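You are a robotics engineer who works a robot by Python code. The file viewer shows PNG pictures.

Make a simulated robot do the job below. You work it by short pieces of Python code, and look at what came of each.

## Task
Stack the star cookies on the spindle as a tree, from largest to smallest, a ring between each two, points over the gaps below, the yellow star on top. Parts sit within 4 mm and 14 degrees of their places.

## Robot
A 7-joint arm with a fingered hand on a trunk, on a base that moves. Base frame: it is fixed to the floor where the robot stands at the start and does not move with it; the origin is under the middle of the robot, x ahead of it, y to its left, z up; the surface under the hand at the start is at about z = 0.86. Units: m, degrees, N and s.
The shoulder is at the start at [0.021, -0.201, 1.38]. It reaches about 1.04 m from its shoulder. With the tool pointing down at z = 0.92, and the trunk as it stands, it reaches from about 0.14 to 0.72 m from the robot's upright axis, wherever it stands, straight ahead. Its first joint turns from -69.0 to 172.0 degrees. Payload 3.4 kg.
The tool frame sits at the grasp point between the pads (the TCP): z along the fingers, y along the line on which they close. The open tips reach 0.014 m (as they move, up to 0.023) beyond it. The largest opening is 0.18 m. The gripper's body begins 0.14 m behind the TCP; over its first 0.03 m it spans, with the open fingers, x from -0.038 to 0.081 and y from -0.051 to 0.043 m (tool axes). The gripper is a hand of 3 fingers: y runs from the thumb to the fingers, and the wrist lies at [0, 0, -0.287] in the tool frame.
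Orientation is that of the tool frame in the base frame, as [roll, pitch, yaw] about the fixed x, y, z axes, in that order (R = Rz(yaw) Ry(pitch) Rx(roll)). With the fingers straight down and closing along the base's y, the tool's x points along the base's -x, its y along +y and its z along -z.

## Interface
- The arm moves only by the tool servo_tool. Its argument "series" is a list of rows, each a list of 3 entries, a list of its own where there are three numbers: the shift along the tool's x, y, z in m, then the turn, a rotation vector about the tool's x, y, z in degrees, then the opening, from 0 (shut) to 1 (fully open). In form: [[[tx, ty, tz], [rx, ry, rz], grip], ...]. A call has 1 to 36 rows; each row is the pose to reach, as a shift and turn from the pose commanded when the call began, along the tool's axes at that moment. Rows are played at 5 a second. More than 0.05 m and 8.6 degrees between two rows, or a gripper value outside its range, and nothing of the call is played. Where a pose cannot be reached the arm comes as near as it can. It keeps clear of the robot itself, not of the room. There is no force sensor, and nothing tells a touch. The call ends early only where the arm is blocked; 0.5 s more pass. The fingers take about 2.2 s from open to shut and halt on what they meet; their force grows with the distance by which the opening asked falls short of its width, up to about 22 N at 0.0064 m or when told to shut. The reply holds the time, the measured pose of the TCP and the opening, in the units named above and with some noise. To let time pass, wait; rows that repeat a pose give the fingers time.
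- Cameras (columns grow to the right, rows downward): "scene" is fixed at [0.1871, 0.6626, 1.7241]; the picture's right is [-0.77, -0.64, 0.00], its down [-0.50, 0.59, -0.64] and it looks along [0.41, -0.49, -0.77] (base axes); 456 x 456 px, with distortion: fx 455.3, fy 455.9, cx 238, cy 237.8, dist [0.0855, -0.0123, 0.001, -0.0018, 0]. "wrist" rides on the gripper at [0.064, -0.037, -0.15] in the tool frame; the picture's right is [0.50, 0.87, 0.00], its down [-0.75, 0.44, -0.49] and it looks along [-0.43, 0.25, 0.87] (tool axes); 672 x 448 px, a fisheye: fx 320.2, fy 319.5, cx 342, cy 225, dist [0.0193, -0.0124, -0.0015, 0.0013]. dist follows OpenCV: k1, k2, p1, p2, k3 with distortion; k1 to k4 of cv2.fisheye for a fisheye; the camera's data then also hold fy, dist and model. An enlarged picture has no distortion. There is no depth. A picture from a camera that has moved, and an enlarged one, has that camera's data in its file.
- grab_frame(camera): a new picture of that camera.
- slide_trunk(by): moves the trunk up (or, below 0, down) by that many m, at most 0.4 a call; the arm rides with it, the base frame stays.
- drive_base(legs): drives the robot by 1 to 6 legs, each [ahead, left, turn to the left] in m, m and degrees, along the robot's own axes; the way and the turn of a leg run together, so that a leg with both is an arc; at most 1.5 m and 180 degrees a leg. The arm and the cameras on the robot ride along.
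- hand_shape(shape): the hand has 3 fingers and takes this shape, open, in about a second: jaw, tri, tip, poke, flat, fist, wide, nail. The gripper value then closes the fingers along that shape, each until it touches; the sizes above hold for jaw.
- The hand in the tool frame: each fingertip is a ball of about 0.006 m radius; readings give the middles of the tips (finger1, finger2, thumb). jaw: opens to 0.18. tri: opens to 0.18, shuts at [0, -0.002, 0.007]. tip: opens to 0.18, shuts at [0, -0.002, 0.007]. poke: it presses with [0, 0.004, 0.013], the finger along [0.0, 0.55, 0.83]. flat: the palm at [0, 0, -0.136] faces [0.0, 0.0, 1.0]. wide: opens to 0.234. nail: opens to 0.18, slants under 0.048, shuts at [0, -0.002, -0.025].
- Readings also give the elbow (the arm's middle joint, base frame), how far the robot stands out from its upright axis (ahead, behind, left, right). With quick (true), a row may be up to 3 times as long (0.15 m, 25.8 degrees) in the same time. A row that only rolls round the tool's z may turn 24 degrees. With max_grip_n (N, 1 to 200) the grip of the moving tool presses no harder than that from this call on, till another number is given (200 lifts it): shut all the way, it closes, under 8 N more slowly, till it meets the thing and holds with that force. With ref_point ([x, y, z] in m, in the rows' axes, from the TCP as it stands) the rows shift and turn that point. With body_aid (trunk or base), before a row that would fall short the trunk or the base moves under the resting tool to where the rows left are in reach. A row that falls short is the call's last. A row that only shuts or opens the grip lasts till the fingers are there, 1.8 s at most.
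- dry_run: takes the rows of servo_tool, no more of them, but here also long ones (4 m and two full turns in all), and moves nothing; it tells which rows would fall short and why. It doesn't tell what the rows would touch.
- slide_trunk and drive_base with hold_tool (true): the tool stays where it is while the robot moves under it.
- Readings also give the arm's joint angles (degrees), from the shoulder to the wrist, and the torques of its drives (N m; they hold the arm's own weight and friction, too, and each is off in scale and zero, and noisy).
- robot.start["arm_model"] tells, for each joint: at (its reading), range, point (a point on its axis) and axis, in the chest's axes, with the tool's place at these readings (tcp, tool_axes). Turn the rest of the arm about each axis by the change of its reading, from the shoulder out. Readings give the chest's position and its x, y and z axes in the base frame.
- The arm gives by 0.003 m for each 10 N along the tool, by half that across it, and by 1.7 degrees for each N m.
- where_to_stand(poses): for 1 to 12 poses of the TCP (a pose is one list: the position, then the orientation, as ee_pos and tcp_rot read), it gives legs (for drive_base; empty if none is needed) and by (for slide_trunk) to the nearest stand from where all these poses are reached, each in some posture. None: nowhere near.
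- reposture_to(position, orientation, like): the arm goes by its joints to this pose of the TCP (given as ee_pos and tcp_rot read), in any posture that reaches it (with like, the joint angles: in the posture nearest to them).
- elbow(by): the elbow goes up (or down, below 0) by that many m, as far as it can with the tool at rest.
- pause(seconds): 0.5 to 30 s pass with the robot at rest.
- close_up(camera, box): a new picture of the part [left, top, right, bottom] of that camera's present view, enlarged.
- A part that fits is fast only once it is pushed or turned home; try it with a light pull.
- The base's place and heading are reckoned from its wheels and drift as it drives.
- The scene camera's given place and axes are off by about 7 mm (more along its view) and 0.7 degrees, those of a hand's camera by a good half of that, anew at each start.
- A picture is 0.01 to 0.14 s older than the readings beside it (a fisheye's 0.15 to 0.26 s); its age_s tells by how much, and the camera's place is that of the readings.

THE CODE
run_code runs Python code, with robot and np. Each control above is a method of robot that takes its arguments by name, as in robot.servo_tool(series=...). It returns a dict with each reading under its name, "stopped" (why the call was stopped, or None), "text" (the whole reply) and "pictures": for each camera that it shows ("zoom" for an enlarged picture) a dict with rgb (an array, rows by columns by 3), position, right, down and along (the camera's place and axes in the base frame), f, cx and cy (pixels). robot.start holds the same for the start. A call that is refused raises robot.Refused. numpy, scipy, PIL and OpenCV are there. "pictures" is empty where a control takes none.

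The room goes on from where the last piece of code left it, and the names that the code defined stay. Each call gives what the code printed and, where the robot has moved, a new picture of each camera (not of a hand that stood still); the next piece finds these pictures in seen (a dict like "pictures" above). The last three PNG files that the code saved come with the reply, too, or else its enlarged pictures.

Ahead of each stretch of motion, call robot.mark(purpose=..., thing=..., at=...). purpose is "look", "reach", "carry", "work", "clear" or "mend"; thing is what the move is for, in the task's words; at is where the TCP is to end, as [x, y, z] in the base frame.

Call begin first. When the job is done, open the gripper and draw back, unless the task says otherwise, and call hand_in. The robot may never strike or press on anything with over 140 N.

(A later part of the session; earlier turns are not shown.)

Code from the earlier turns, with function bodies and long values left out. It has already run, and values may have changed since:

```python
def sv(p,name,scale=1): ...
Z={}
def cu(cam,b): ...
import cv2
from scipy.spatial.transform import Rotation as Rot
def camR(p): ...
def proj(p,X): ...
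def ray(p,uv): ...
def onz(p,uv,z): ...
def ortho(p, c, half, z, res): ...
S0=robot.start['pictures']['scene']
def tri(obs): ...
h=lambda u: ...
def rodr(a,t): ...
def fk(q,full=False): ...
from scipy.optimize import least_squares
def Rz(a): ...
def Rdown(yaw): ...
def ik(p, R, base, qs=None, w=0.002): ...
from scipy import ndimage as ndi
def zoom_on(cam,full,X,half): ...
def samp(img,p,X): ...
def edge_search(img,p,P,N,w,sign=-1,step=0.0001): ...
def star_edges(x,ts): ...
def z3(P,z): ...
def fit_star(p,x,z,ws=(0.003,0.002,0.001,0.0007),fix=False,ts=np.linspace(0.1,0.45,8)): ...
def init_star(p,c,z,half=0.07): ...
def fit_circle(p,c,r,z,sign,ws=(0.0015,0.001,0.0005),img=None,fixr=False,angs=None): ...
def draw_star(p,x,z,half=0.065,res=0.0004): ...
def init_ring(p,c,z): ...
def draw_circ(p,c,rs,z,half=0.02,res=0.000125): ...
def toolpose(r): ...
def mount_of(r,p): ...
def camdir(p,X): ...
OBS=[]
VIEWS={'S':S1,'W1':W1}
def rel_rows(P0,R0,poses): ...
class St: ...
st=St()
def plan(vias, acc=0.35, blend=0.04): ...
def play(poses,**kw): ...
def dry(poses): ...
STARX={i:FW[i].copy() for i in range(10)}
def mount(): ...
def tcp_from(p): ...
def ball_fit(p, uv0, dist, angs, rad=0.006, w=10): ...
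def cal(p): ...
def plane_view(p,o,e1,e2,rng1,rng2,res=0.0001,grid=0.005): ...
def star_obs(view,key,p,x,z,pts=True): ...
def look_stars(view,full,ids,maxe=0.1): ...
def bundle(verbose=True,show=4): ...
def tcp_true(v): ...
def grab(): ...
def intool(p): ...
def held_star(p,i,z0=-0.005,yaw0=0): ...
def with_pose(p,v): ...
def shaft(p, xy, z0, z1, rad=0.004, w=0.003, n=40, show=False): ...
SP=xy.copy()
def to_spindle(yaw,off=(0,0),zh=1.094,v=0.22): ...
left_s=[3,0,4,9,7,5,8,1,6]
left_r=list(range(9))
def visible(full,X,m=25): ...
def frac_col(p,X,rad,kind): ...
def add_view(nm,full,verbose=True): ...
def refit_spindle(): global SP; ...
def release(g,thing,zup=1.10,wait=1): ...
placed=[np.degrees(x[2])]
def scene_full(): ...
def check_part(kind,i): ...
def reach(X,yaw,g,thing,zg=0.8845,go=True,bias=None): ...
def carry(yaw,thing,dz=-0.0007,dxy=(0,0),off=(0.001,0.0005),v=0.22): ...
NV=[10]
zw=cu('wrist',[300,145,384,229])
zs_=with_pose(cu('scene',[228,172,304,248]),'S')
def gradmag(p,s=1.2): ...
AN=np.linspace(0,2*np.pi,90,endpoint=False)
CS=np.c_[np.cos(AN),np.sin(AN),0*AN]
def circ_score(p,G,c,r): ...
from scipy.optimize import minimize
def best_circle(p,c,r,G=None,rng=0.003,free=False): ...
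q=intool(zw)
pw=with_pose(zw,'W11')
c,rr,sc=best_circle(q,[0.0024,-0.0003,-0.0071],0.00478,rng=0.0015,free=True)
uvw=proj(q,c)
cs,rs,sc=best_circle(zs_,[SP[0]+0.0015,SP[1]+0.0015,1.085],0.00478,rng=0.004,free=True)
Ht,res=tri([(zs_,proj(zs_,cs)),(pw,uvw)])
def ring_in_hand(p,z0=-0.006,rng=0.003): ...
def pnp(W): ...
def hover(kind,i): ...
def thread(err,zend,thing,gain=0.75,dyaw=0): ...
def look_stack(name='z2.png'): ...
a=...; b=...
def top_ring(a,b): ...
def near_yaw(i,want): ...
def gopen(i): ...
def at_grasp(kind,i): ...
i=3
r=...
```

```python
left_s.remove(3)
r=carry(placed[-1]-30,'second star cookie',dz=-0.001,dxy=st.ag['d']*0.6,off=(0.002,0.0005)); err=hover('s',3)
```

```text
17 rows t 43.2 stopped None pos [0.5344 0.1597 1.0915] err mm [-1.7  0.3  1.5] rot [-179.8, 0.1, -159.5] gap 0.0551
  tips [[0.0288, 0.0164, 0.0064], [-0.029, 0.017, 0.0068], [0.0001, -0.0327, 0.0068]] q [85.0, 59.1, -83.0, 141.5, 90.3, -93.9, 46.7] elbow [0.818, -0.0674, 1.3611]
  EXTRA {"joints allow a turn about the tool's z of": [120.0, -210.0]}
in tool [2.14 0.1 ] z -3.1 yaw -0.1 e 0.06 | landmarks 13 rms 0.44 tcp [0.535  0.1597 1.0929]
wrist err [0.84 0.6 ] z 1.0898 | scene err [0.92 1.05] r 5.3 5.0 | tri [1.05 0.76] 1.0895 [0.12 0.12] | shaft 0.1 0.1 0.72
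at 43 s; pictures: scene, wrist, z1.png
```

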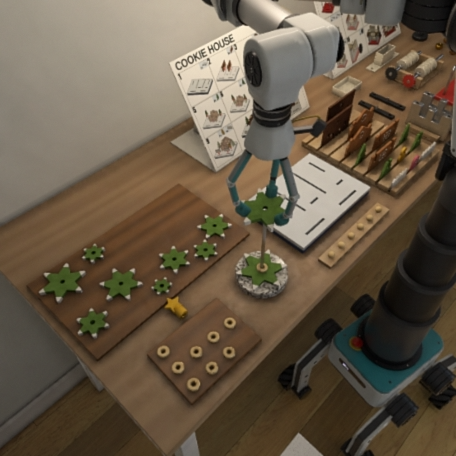

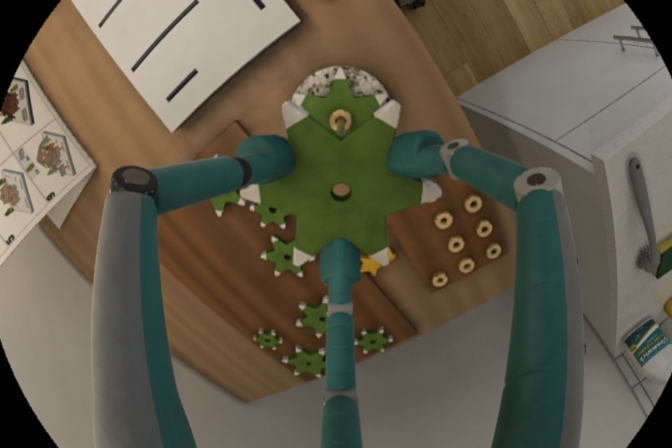

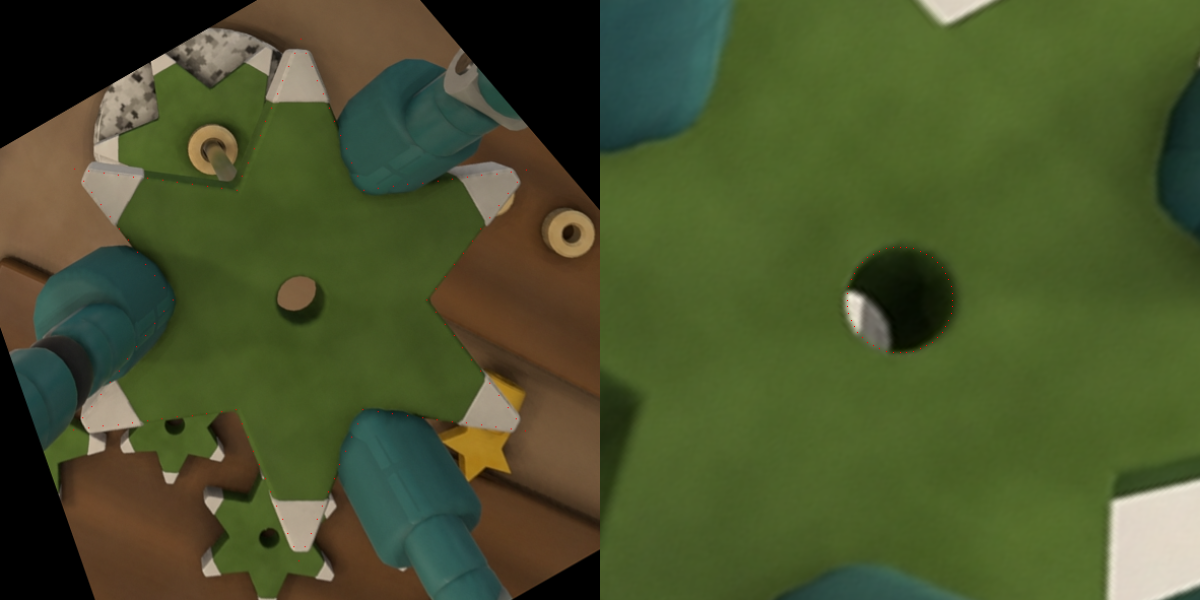

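```python
def top_star(a,b,i,zguess):
    W=grab(); nm,n,rms=pnp(W); pw=with_pose(b,nm); y0=np.radians(st.yawp)
    xw,ew=fit_star(pw,[*SP,y0,*STARX[i][3:]],zguess,ws=(0.002,0.001,0.0007),fix=False); xs,es=fit_star(a,xw,zguess,ws=(0.002,0.001,0.0007))
    X,res=tri([(pw,proj(pw,[*xw[:2],zguess])),(a,proj(a,[*xs[:2],zguess]))])
    print('star top',((X[:2]-SP)*1e3).round(2),X[2].round(4),'pitch',round((X[2]-st.top)*1e3,1),'yaw w/s',np.degrees([xw[2],xs[2]]).round(1),'Rv',(np.array([xw[4],xs[4],STARX[i][4]])*1e3).round(2),round(ew,2),round(es,2),np.round(np.array(res)*1e3,2))
    sv(np.hstack([draw_star(pw,xw,zguess,res=0.00022),draw_star(a,xs,zguess,res=0.00022)]),'z3.png')
    return X,np.degrees(xw[2])
def yaw_of(R): return np.degrees(np.arctan2(R[1,0],R[0,0]))
st.yawp=yaw_of(st.R)
r=thread(err,0.935,'second star cookie')
if r['stopped'] is None and abs(r['ee_pos'][2]-0.935)<0.003:
    r=release(gopen(3),'second star cookie',wait=2); a,b=look_stack(); X,y=top_star(a,b,3,st.top+0.018)
```

```text
11 rows t 45.8 stopped None pos [0.5348 0.1583 0.9364] err mm [-0.5 -0.5  1.4] rot [-179.7, 0.1, -159.5] gap 0.0551
  tips [[0.0295, 0.0159, 0.007], [-0.029, 0.017, 0.0068], [0.0001, -0.0327, 0.0068]] q [67.7, 57.0, -94.9, 135.5, 64.3, -82.8, 45.1] elbow [0.8087, -0.0744, 1.2858]
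  EXTRA {"joints allow a turn about the tool's z of": [130.0, -220.0]}
  torques [14.08, 2.57, 6.31, 4.2, -0.31, 0.15, 0.39]
9 rows t 49.1 stopped None pos [0.5345 0.1607 1.1014] err mm [-0.8  1.9  1.4] rot [-179.9, 0.0, -159.5] gap 0.0722
  tips [[0.0362, 0.0205, 0.0073], [-0.0363, 0.0213, 0.0067], [0.0004, -0.0422, 0.0068]] q [84.3, 58.9, -81.3, 141.5, 91.0, -94.9, 46.9] elbow [0.8178, -0.0686, 1.3602]
  EXTRA {"joints allow a turn about the tool's z of": [120.0, -210.0]}
star top [-0.94 -0.22] 0.9085 pitch 18.0 yaw w/s [-159.5 -159.6] Rv [27.85 27.57 27.42] 0.14 0.07 [0.25 0.25]
at 49 s; pictures: scene, wrist, z2.png, z3.png
```

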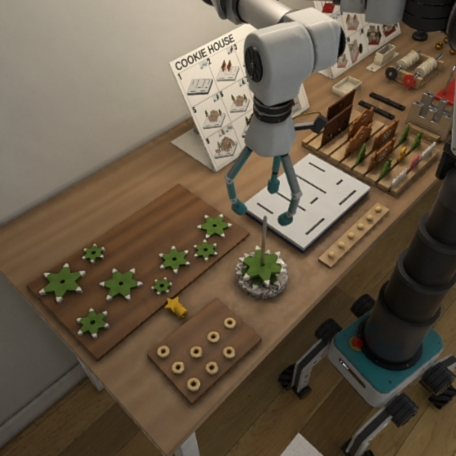

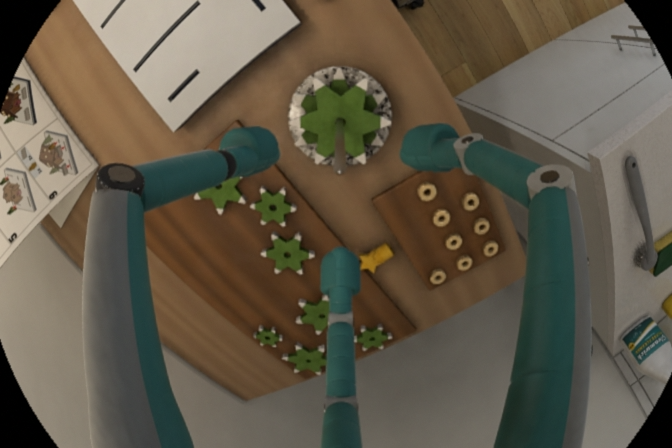

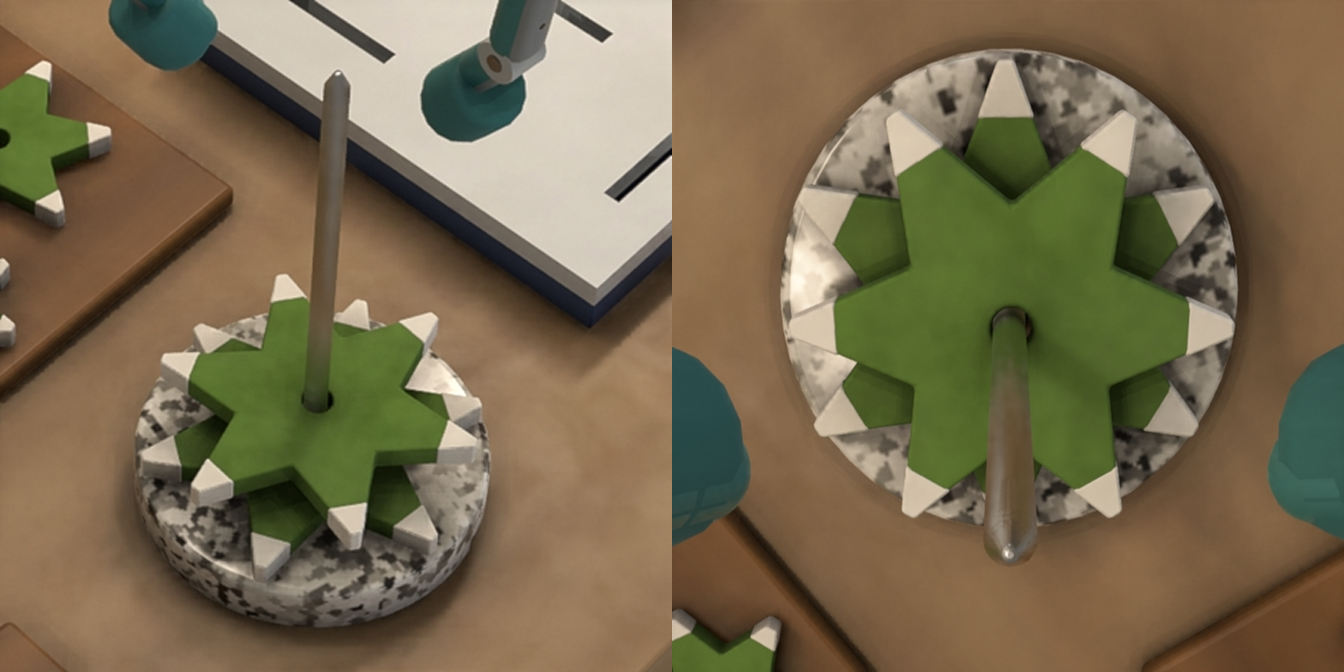

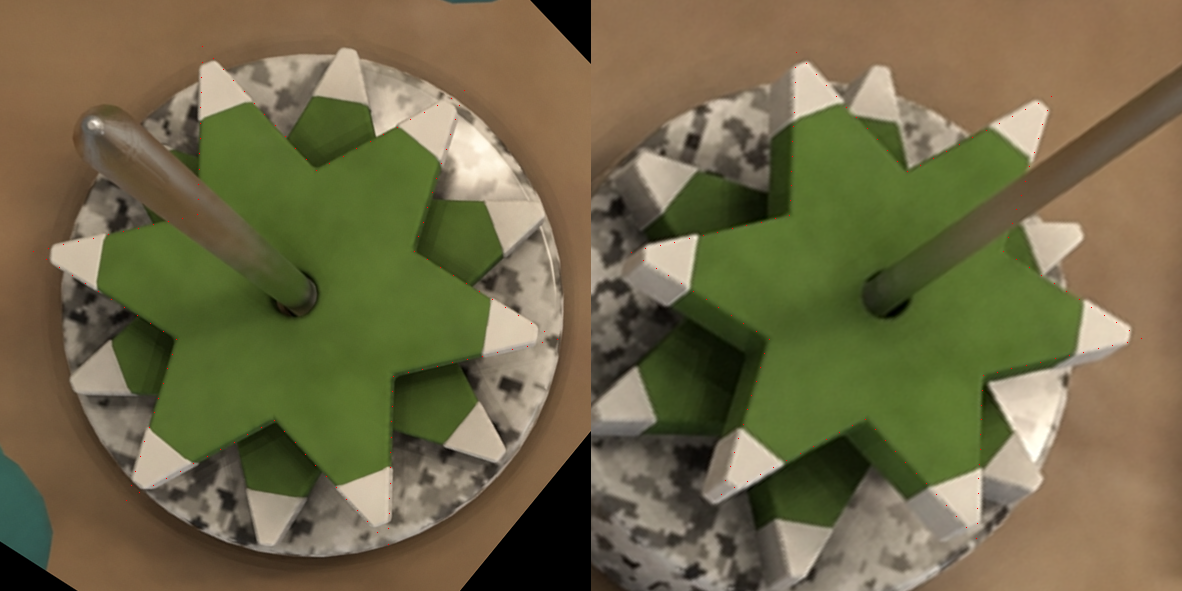

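```python
placed.append(y); st.top=X[2]; BIAS=np.array([0.001,0,0])
def fetch_ring(i,n,yaw=-160):
    if not check_part('r',i): print('MOVED?'); sv(st.chk,'z1.png'); return None
    r=reach(st.X[('r',i)],yaw,0.195,'ring %d'%n,zg=0.8838); ag=at_grasp('r',i)
    ok=r['stopped'] is None and np.abs(ag['d']).max()<0.0028 and -0.0095<ag['z']<-0.003 and ag['e']>2.5
    if not ok: print('CHECK',ag); return None
    left_r.remove(i); dz=float(np.clip(ag['z']+0.0060,-0.0025,0.0)); dz=dz if dz<-0.0004 else 0
    dxy=ag['d']*0.6 if np.abs(ag['d']).max()>0.0012 else np.zeros(2)
    import shutil; shutil.copy('z1.png','z0.png')
    r=carry(-145,'ring %d'%n,dz=dz,dxy=dxy); return hover('r',i)
err=fetch_ring(7,2)
```

```text
check r 7 [-0.08 -0.  ] 0.011 True
12 rows t 52.2 stopped None pos [0.5075 0.3023 0.8861] err mm [ 0.2 -1.   2.3] rot [179.9, 0.0, -160.0] gap 0.0366
  tips [[0.0207, 0.0119, 0.0075], [-0.0213, 0.0118, 0.0073], [-0.0002, -0.0239, 0.0074]] q [68.9, 38.0, -94.6, 107.0, 68.2, -78.5, 36.9] elbow [0.7396, 0.0262, 1.2606]
  EXTRA {"joints allow a turn about the tool's z of": [140.0, -210.0]}
at grasp: in tool [ 1.26 -0.6 ] z -5.9 yaw 0 fit 4.709 torques [20.47, 1.76, 8.62, 3.06, -0.54, -0.01, 0.35]
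14 rows t 56.4 stopped None pos [0.5342 0.1609 1.0922] err mm [-0.6  1.   2.2] rot [-179.8, 0.0, -145.1] gap 0.021
  tips [[0.0122, 0.007, 0.0077], [-0.0144, 0.008, 0.0072], [-0.0002, -0.0153, 0.0072]] q [83.3, 58.9, -82.7, 141.4, 89.0, -94.1, 32.4] elbow [0.8149, -0.0691, 1.3587]
  EXTRA {"joints allow a turn about the tool's z of": [140.0, -200.0]}
in tool [-0.56  0.11] z -6.1 yaw 0 e 3.285 | landmarks 13 rms 0.5 tcp [0.5346 0.1601 1.0927]
wrist err [2.98 2.05] z 1.0866 | scene err [2.7  1.02] r 4.73 5.2 | tri [2.58 1.64] 1.0874 [0.24 0.24] | shaft 0.1 0.0 0.6
at 56 s; pictures: scene, wrist, z0.png, z1.png
```

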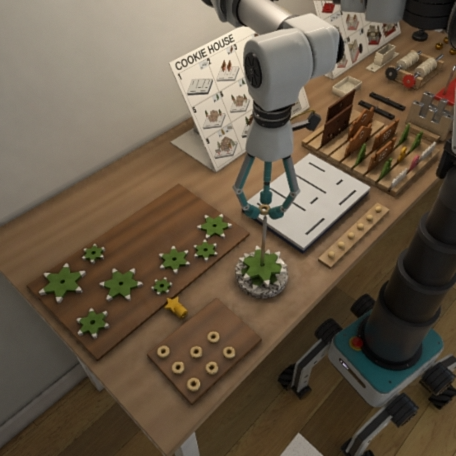

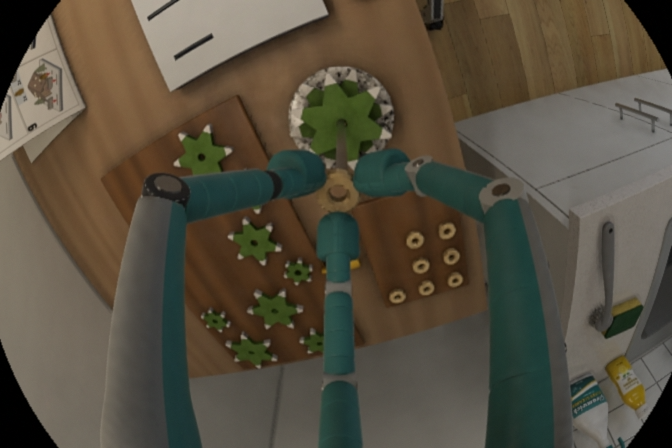

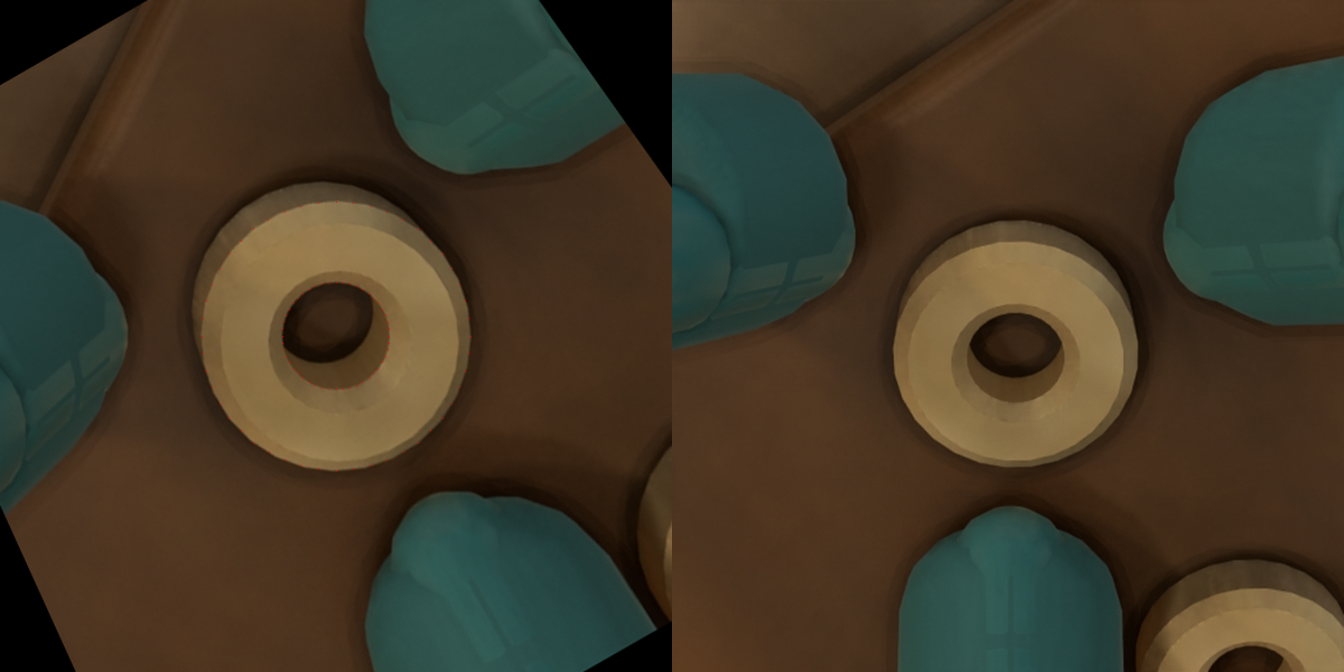

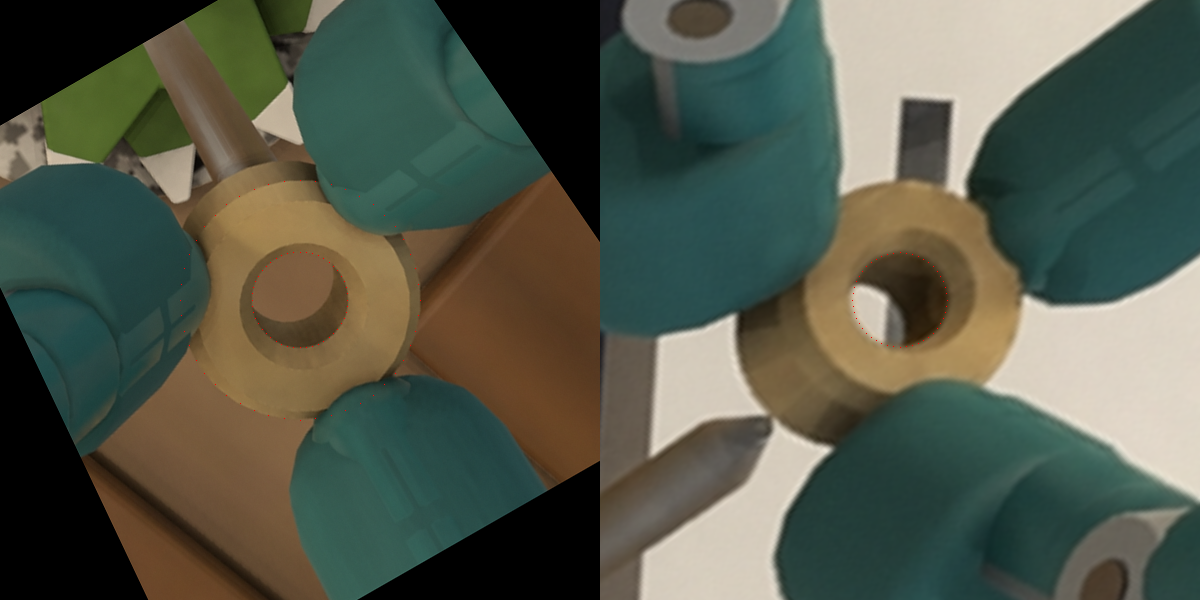

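```python
def place_ring(err,n,gain=0.85):
    zend=max(0.935,st.top+0.0135+(-st.hv['z']-0.0055))
    r=thread(err,zend,'ring %d'%n,gain=gain); sv(cu('wrist',[270,120,410,260]),'z1.png')
    if r['stopped'] is None and abs(r['ee_pos'][2]-zend)<0.0045:
        r=release(0.19,'ring %d'%n,wait=2 if zend>0 else 1); a,b=look_stack(); return top_ring(a,b)
    print('NOT RELEASED')
X=place_ring(err,2)
```

```text
11 rows t 59.1 stopped None pos [0.5319 0.1583 0.9371] err mm [-0.7 -0.2  2.1] rot [179.8, -0.2, -145.1] gap 0.0216
  tips [[0.0122, 0.007, 0.0077], [-0.0152, 0.0078, 0.0054], [-0.0002, -0.0153, 0.0072]] q [66.2, 56.9, -94.3, 135.1, 63.3, -82.6, 30.6] elbow [0.8069, -0.074, 1.2873]
  EXTRA {"joints allow a turn about the tool's z of": [160.0, -210.0]}
  torques [14.48, 2.89, 6.85, 4.62, -0.41, 0.11, 0.3]
9 rows t 62.2 stopped None pos [0.5311 0.1576 1.1014] err mm [-1.5 -0.9  1.4] rot [179.9, -0.1, -145.1] gap 0.0357
  tips [[0.02, 0.0123, 0.0076], [-0.0209, 0.0123, 0.0067], [0.0008, -0.0232, 0.0069]] q [83.6, 58.8, -81.2, 142.2, 90.4, -94.8, 33.2] elbow [0.8146, -0.0691, 1.3619]
  EXTRA {"joints allow a turn about the tool's z of": [140.0, -200.0]}
ring wall top [0.22 0.58] 0.9164 over star top 7.9 [0.03 0.03]
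at 62 s; pictures: scene, wrist, z1.png, z2.png
```

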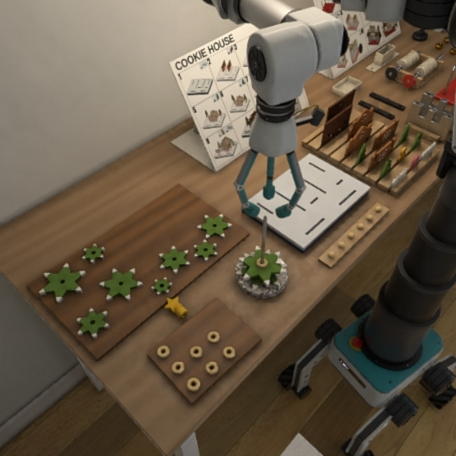

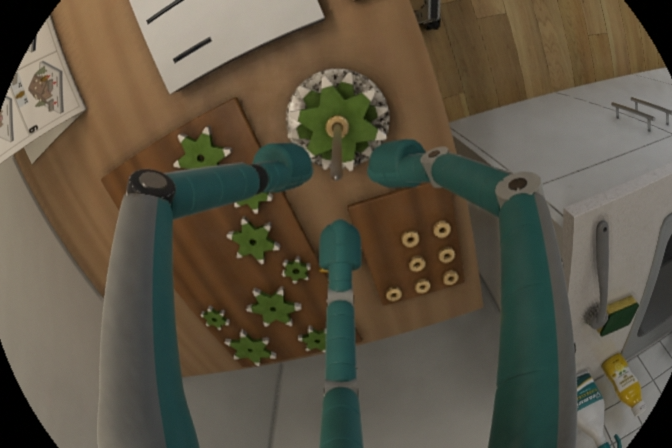

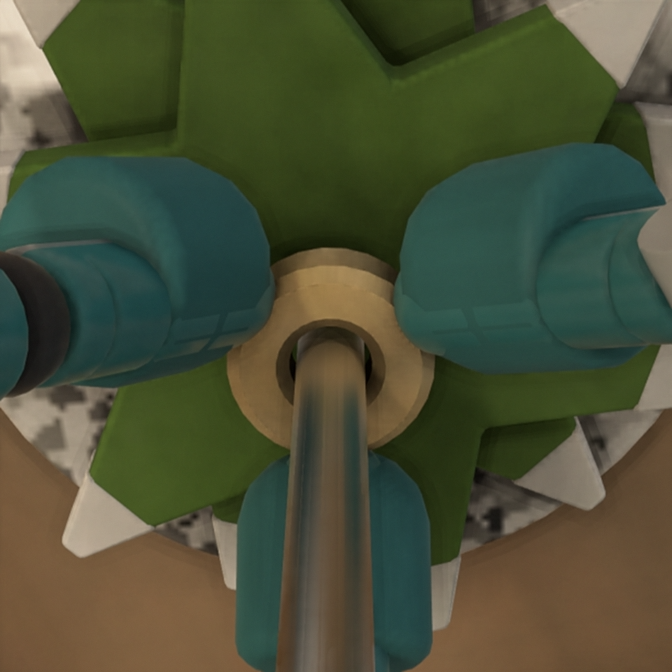

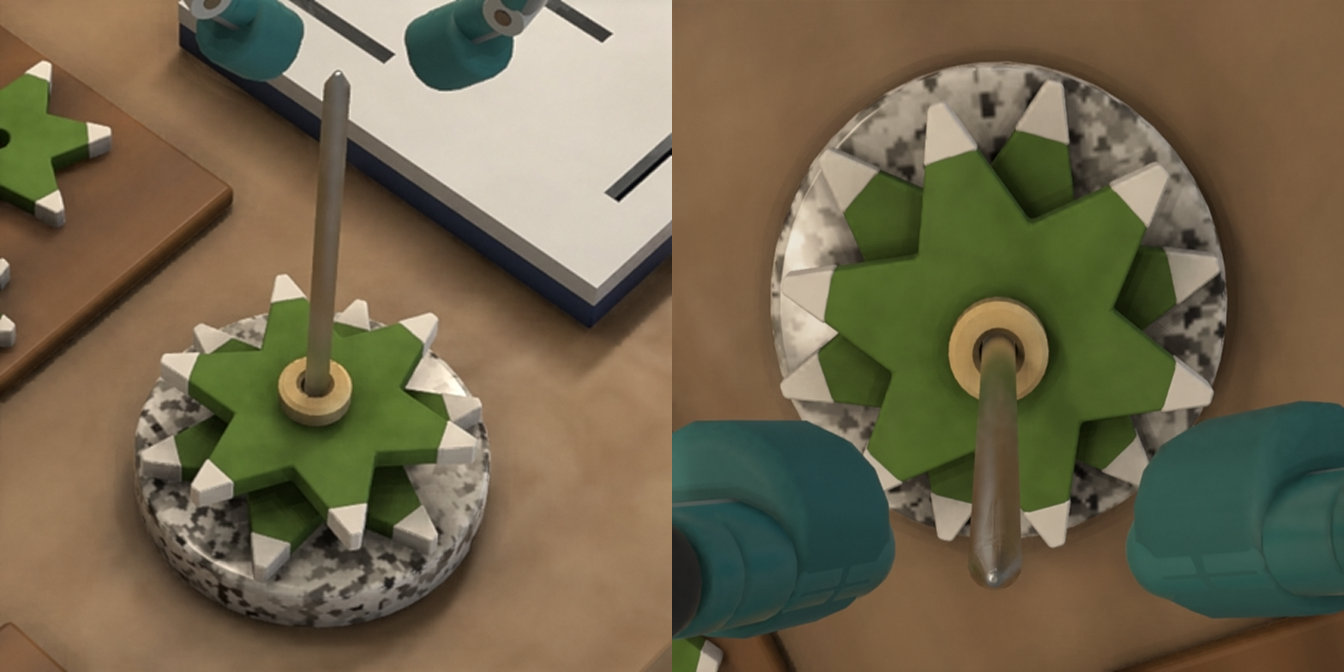

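```python
# T maps the robot's reckoned frame to my measured world frame
st.T=(np.zeros(3),np.eye(3))
_cal0=cal
def cal(p):
    q=_cal0(p)
    if np.linalg.norm(p['position']-S0['position'])>1e-3:
        t,R=st.T; q['position']=R@q['position']+t
        for k in ('right','down','along'): q[k]=R@q[k]
    return q
def drive(ahead,left=0.0):
    b0=np.array(st.last['robot x, y, heading']); p0,Rt0=toolpose(st.last)
    r=robot.drive_base(legs=[[ahead,left,0]]); b1=np.array(r['robot x, y, heading']); print(b0,b1,r['stopped'],r.get('cut short'),r['ee_pos'],r['tcp_rot'],r['clock'])
    t,R=st.T; dR=Rz(b1[2]-b0[2]); a0=R@np.r_[b0[:2],0]+t; a1=R@np.r_[b1[:2],0]+t
    st.P=a1+dR@(st.P-a0); st.R=dR@st.R; st.last=r; return r
W=grab(); nm,n,rms=pnp(W); before=tcp_true(nm); print('before',(before[0]-st.P)*1e3,yaw_of(before[1])-yaw_of(st.R),n,rms)
off_before=(before[0]-st.P,yaw_of(before[1])-yaw_of(st.R))
print(check_part('s',0))
robot.mark(purpose='reach',thing='third star cookie',at=(st.P+[0.018,0.068,0]).tolist())
r=drive(0.07)
def relocate():
    W=grab(); nm,n,rms=pnp(W); p,R=tcp_true(nm); print('after',((p-st.P)*1e3).round(1),round(yaw_of(R)-yaw_of(st.R),2),n,round(rms,2))
    dy=yaw_of(R)-yaw_of(st.R)-off_before[1]; dp=p-st.P-off_before[0]; dp[2]=0; print('drift',(dp*1e3).round(1),round(dy,2))
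    dR=Rz(dy); t,R0=st.T; c=st.P.copy(); st.T=(c+dp+dR@(t-c),dR@R0); st.P=c+dp; st.R=dR@st.R
relocate(); sv(seen['wrist'],'z1.png')
```

```text
before [-2.46416499 -0.55370886 -0.64031993] -0.03258321852217705 14 0.4169228498861423
check s 0 [0.03 0.01] 0.053 True
True
[ 0.2586 -0.1715 75.    ] [ 0.2736 -0.1048 75.2   ] None None [0.5493, 0.2263, 1.101] [-179.9, -0.1, -144.9] 63.5
after [ 1.8 -1.8  2.7] -0.15 13 0.75
drift [ 4.3 -1.2  0. ] -0.12
at 64 s; pictures: scene, wrist, z1.png
```

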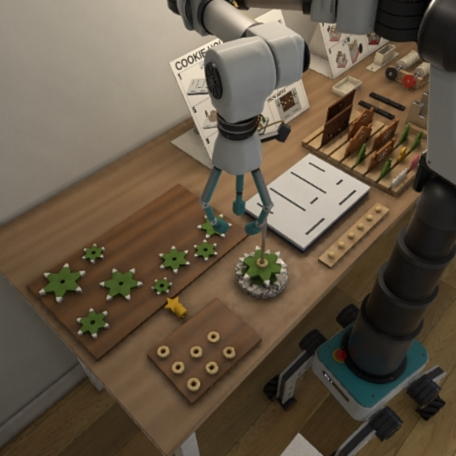

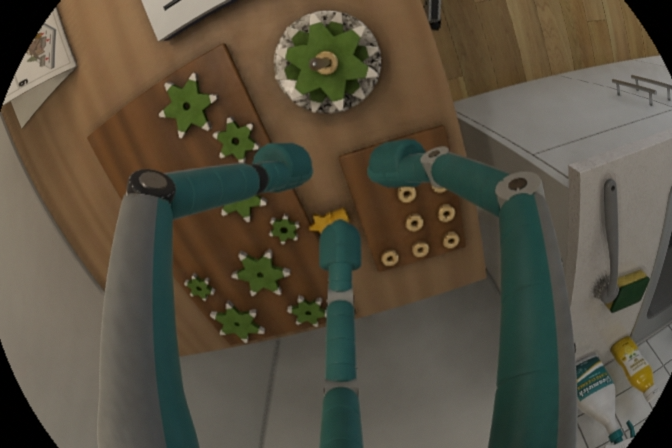

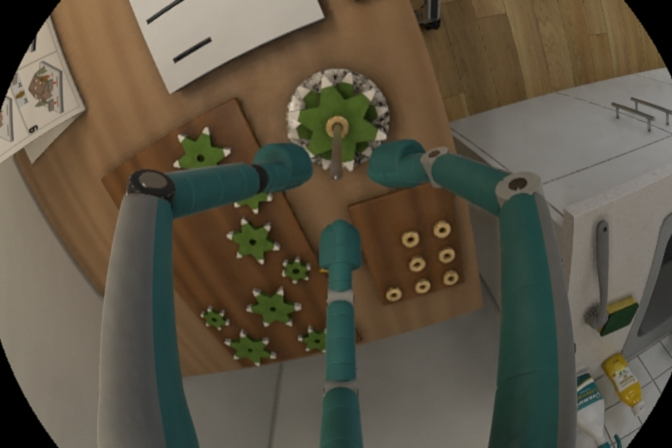

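```python
st.P=st.P-np.array([0.0015,0.0005,0])
def reset_T():
    # shift between the reckoned frame and my world frame, from the last relocation
    nm='W%d'%NV[0]; W=robot.grab_frame(camera='wrist')['pictures']['wrist']; p,R=tcp_true(nm)
    pg=(tcp_from(W)[0]+toolpose(st.last)[0])/2; dy=yaw_of(R)-(yaw_of(tcp_from(W)[1])+yaw_of(toolpose(st.last)[1]))/2
    dR=Rz(dy*0.7); t=p-dR@pg; t[2]=0; st.T=(t,dR); print('T',((p-pg)*1e3).round(1),round(dy,2))
reset_T()
i=0; yaw=near_yaw(i,-125); print(yaw)
r=reach(st.X[('s',i)],yaw,gopen(i),'third star cookie',zg=0.8838)
if isinstance(r,dict): print(at_grasp('s',i))
```

```text
T [-1.  -2.4  2.2] 0.03
-107.21759669137666
16 rows t 67.3 stopped None pos [0.8573 0.462  0.8839] err mm [0.4 2.7 0.1] rot [179.8, -0.1, -107.1] gap 0.0684
  tips [[0.0353, 0.0205, 0.0071], [-0.0351, 0.02, 0.0072], [-0.0009, -0.0395, 0.0068]] q [71.1, 34.6, -85.8, 47.2, 82.8, -74.5, -74.9] elbow [0.7408, 0.1229, 1.2758]
  EXTRA {"joints allow a turn about the tool's z of": [250.0, -90.0]}
at grasp: in tool [5.63 1.43] z -3.2 yaw 0.0 fit 0.033 torques [23.94, 1.63, 5.47, 0.2, -0.64, -0.05, 0.38]
{'d': array([ 0.00028698, -0.00389372]), 'z': np.float64(-0.00324771401547011), 'yaw': np.float64(0.012297603365857043), 'e': 0.03269838480953957}
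at 67 s; pictures: scene, wrist, z1.png
```

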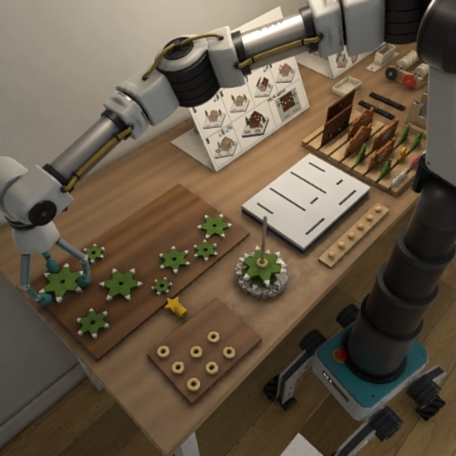

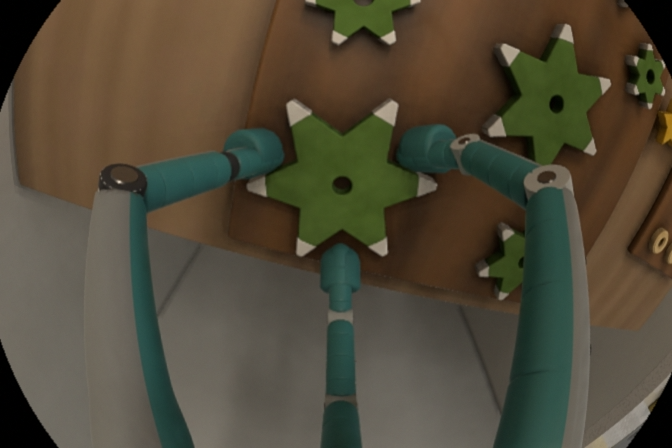

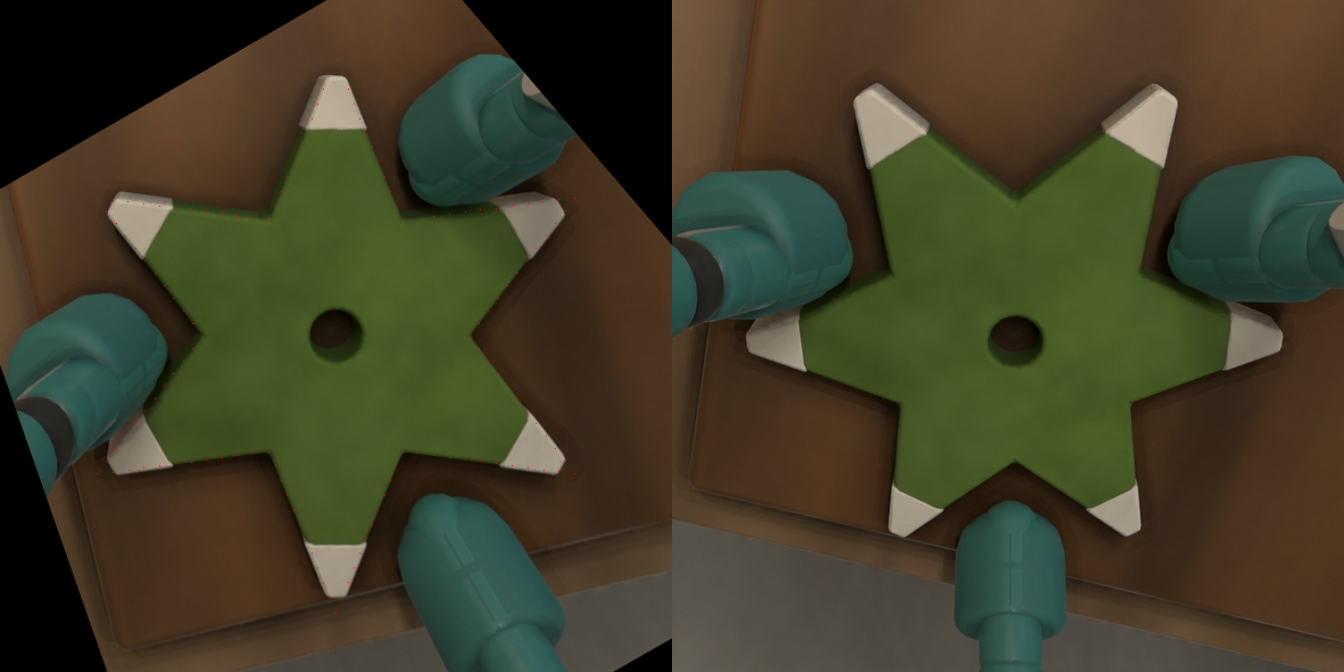

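```python
left_s.remove(0)
hd=np.radians(st.last['robot x, y, heading'][2]); ZH=1.10
r=carry(placed[-1]+30,'third star cookie',dz=0,dxy=st.ag['d']*0.8,off=(0.001+0.07*np.cos(hd),0.0005+0.07*np.sin(hd))); ZH=1.09
zw=cu('wrist',[230,80,450,300]); x,z,e=held_star(zw,0,-0.004); print(x,z,e)
if e<0.12 and -0.007<z<0 and r['stopped'] is None:
    robot.mark(purpose='carry',thing='third star cookie',at=[SP[0],SP[1],1.10])
    r=drive(-0.07); err=hover('s',0); print('true-cmd',(tcp_true('W%d'%NV[0])[0]-st.P)*1e3,yaw_of(tcp_true('W%d'%NV[0])[1]),yaw_of(st.R))
```

```text
19 rows t 72.4 stopped None pos [0.5531 0.2287 1.1004] err mm [0.8 0.8 0.4] rot [180.0, 0.0, -129.4] gap 0.0513
  tips [[0.0268, 0.0164, 0.0079], [-0.0272, 0.0155, 0.0069], [-0.001, -0.0309, 0.0071]] q [86.1, 59.0, -82.4, 141.6, 91.7, -94.5, 17.1] elbow [0.8322, 0.0024, 1.3648]
  EXTRA {"joints allow a turn about the tool's z of": [150.0, -180.0]}
[ 1.88588637e-03 -6.66804553e-05  5.50734712e-03  5.32315977e-02
  2.58446199e-02] -0.003668176875004203 0.03378573277618448
[ 0.2736 -0.1049 75.2   ] [ 0.2564 -0.1753 75.3   ] None None [0.535, 0.1603, 1.1011] [180.0, 0.0, -129.4] 73.9
in tool [ 1.38 -0.05] z -3.7 yaw -0.9 e 0.043 | landmarks 11 rms 0.44 tcp [0.5336 0.16   1.1016]
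wrist err [0.45 0.8 ] z 1.0979 | scene err [0.86 1.56] r 5.24 5.3 | tri [0.8  1.13] 1.0975 [0.35 0.35] | shaft 0.1 -0.1 0.9
true-cmd [-1.02640697  2.03312516  1.565976  ] -129.42039127611773 -129.4347698523461
at 74 s; pictures: scene, wrist, z1.png
```

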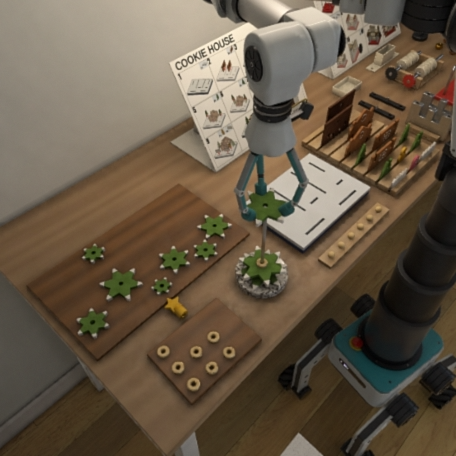

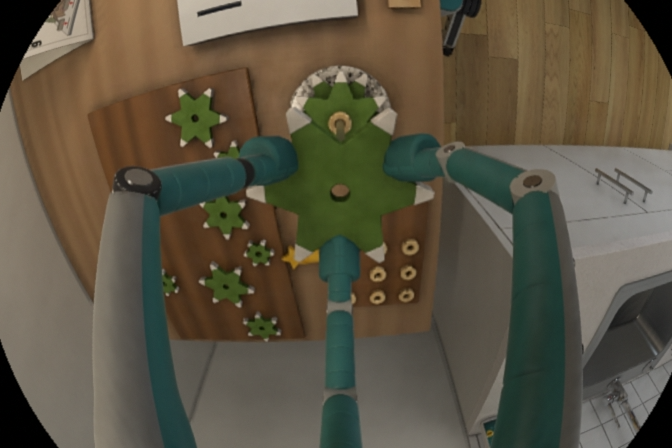

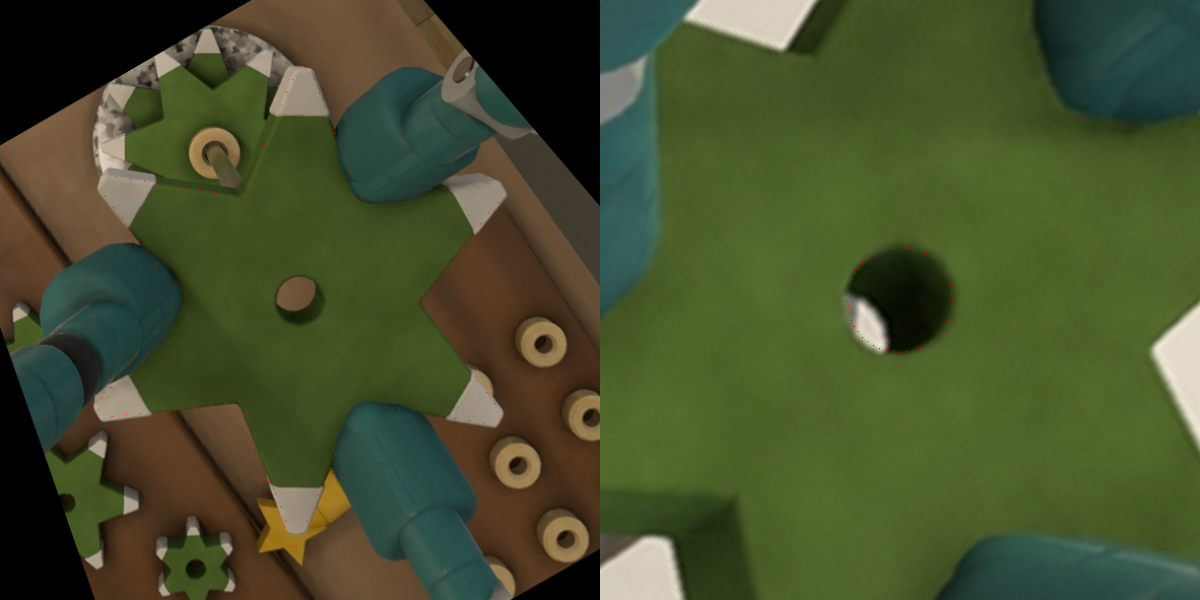

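```python
reset_T(); st.P=st.P+np.array([0,0.0015,0])
ORD=['first','second','third','fourth','fifth','sixth','seventh','eighth','ninth','tenth']
def place_star(err,i,gain=0.8):
    n=len(placed); nm=ORD[n]+' star cookie'
    zend=max(0.935,st.top+0.0205+(-st.hv['z']-0.0035)); want=placed[0]-30*(n%2)
    dy=want-(yaw_of(st.R)+st.hv['yaw']); dy=(dy+30)%60-30; dy=dy if abs(dy)>0.7 else 0; st.yawp=want
    r=thread(err,zend,nm,gain=gain,dyaw=dy)
    if r['stopped'] is None and abs(r['ee_pos'][2]-zend)<0.0045:
        r=release(gopen(i),nm,wait=2); a,b=look_stack(); X,y=top_star(a,b,i,st.top+0.018)
        if abs(X[2]-st.top-0.018)<0.002: placed.append(y); st.top=0.5*(X[2]+st.top+0.018)
        else: print('CHECK HEIGHT')
        return
    print('NOT RELEASED')
place_star(err,0); print(placed,st.top)
```

```text
T [-1.3 -0.4  0.2] 0.05
12 rows t 77.1 stopped None pos [0.5338 0.1588 0.9374] err mm [-0.1  0.2  2.4] rot [180.0, -0.1, -128.7] gap 0.0515
  tips [[0.0268, 0.0164, 0.0079], [-0.0268, 0.0156, 0.0066], [-0.001, -0.0309, 0.0071]] q [69.2, 57.4, -95.3, 135.9, 65.4, -82.7, 14.5] elbow [0.8078, -0.0717, 1.2834]
  EXTRA {"joints allow a turn about the tool's z of": [160.0, -190.0]}
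  torques [15.06, 2.78, 6.81, 4.12, -0.62, 0.01, 0.32]
9 rows t 80.4 stopped None pos [0.5329 0.1604 1.1007] err mm [-1.   1.8  0.7] rot [180.0, -0.1, -128.7] gap 0.0681
  tips [[0.0358, 0.0191, 0.0077], [-0.0346, 0.0197, 0.0075], [0.0003, -0.0397, 0.007]] q [85.6, 58.9, -81.5, 141.6, 92.2, -94.9, 16.4] elbow [0.8147, -0.067, 1.3603]
  EXTRA {"joints allow a turn about the tool's z of": [150.0, -180.0]}
star top [-0.5   0.33] 0.9265 pitch 18.0 yaw w/s [-128.3 -128.2] Rv [25.83 25.66 25.77] 0.04 0.06 [0.12 0.12]
[np.float64(-129.3780075445281), np.float64(-159.5347698523461), np.float64(-128.3437302910726)] 0.926491654013272
at 80 s; pictures: scene, wrist, z2.png, z3.png
```

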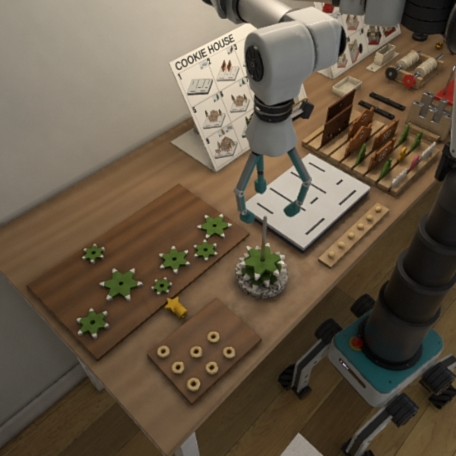

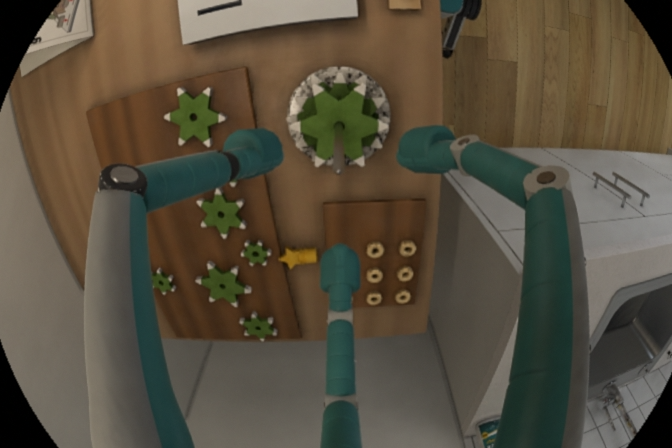

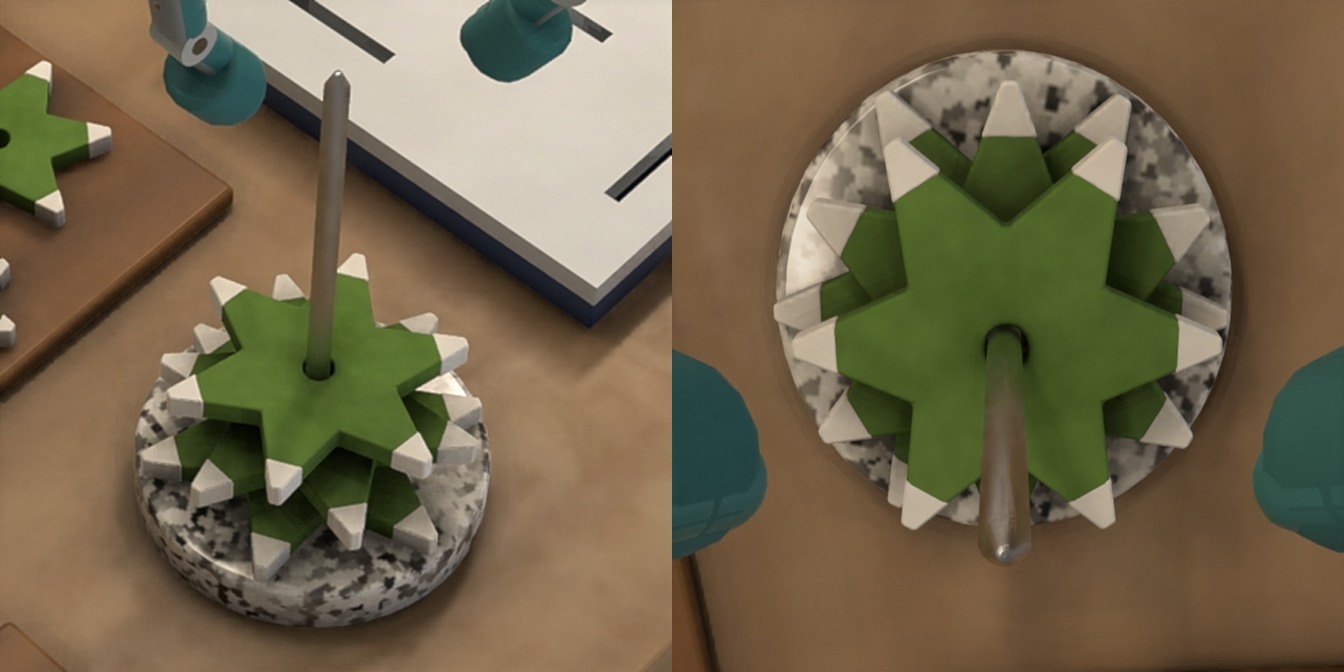

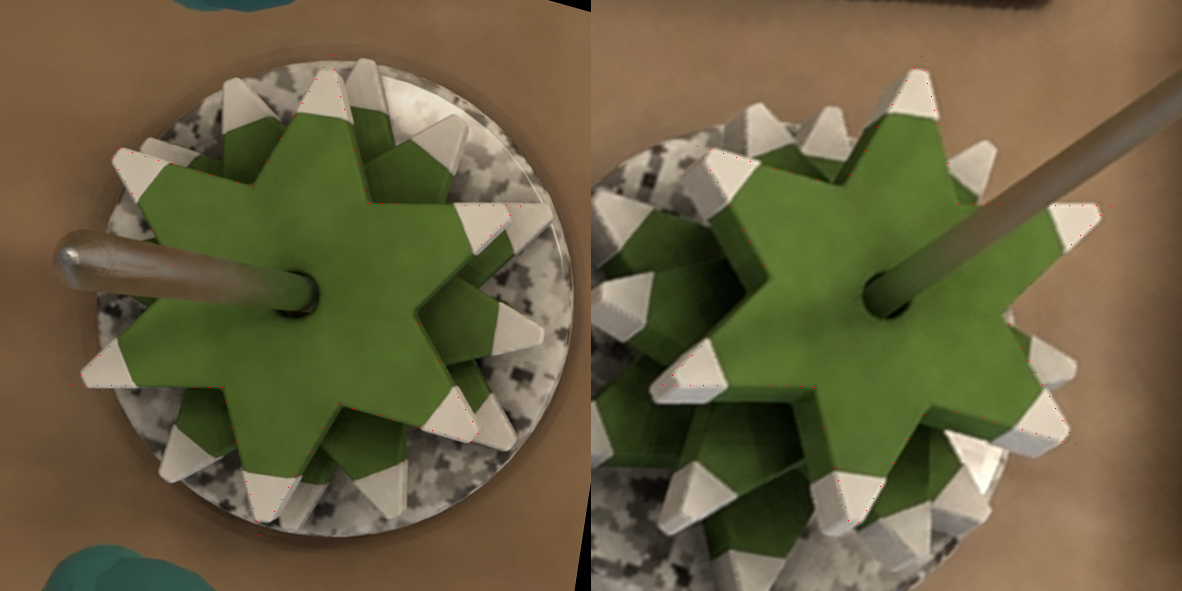

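```python
_carry0=carry
def carry(yaw,thing,**kw):
    kw.setdefault('off',(0.0003,0.0)); return _carry0(yaw,thing,**kw)
err=fetch_ring(6,3)
```

```text
check r 6 [ 0.01 -0.02] 0.014 True
12 rows t 84.0 stopped None pos [0.4666 0.3557 0.884 ] err mm [-0.   1.5  0.2] rot [179.9, 0.1, -160.0] gap 0.0352
  tips [[0.0211, 0.012, 0.0075], [-0.0211, 0.0114, 0.0066], [0.0, -0.0241, 0.0071]] q [70.0, 28.7, -93.5, 96.6, 70.3, -79.3, 35.5] elbow [0.6912, 0.0761, 1.2529]
  EXTRA {"joints allow a turn about the tool's z of": [200.0, -210.0]}
at grasp: in tool [2.89 1.17] z -5.1 yaw 0 fit 5.06 torques [22.01, -0.23, 8.19, 2.56, -0.5, -0.06, 0.3]
16 rows t 88.5 stopped None pos [0.5353 0.1592 1.0913] err mm [ 1.2 -0.2  1.3] rot [-179.6, -0.1, -145.0] gap 0.0209
  tips [[0.0131, 0.008, 0.0066], [-0.0144, 0.0076, 0.0077], [-0.0007, -0.0143, 0.0054]] q [82.3, 58.7, -81.6, 141.5, 88.8, -94.6, 32.5] elbow [0.8148, -0.0674, 1.3522]
  EXTRA {"joints allow a turn about the tool's z of": [140.0, -200.0]}
in tool [ 2.04 -1.91] z -4.4 yaw 0 e 3.175 | landmarks 12 rms 0.54 tcp [0.5333 0.1596 1.0925]
wrist err [-1.67  1.77] z 1.088 | scene err [-1.96  2.07] r 4.76 5.3 | tri [-1.69  1.84] 1.0878 [0.06 0.06] | shaft 0.1 0.0 0.6
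at 89 s; pictures: scene, wrist, z0.png, z1.png
```

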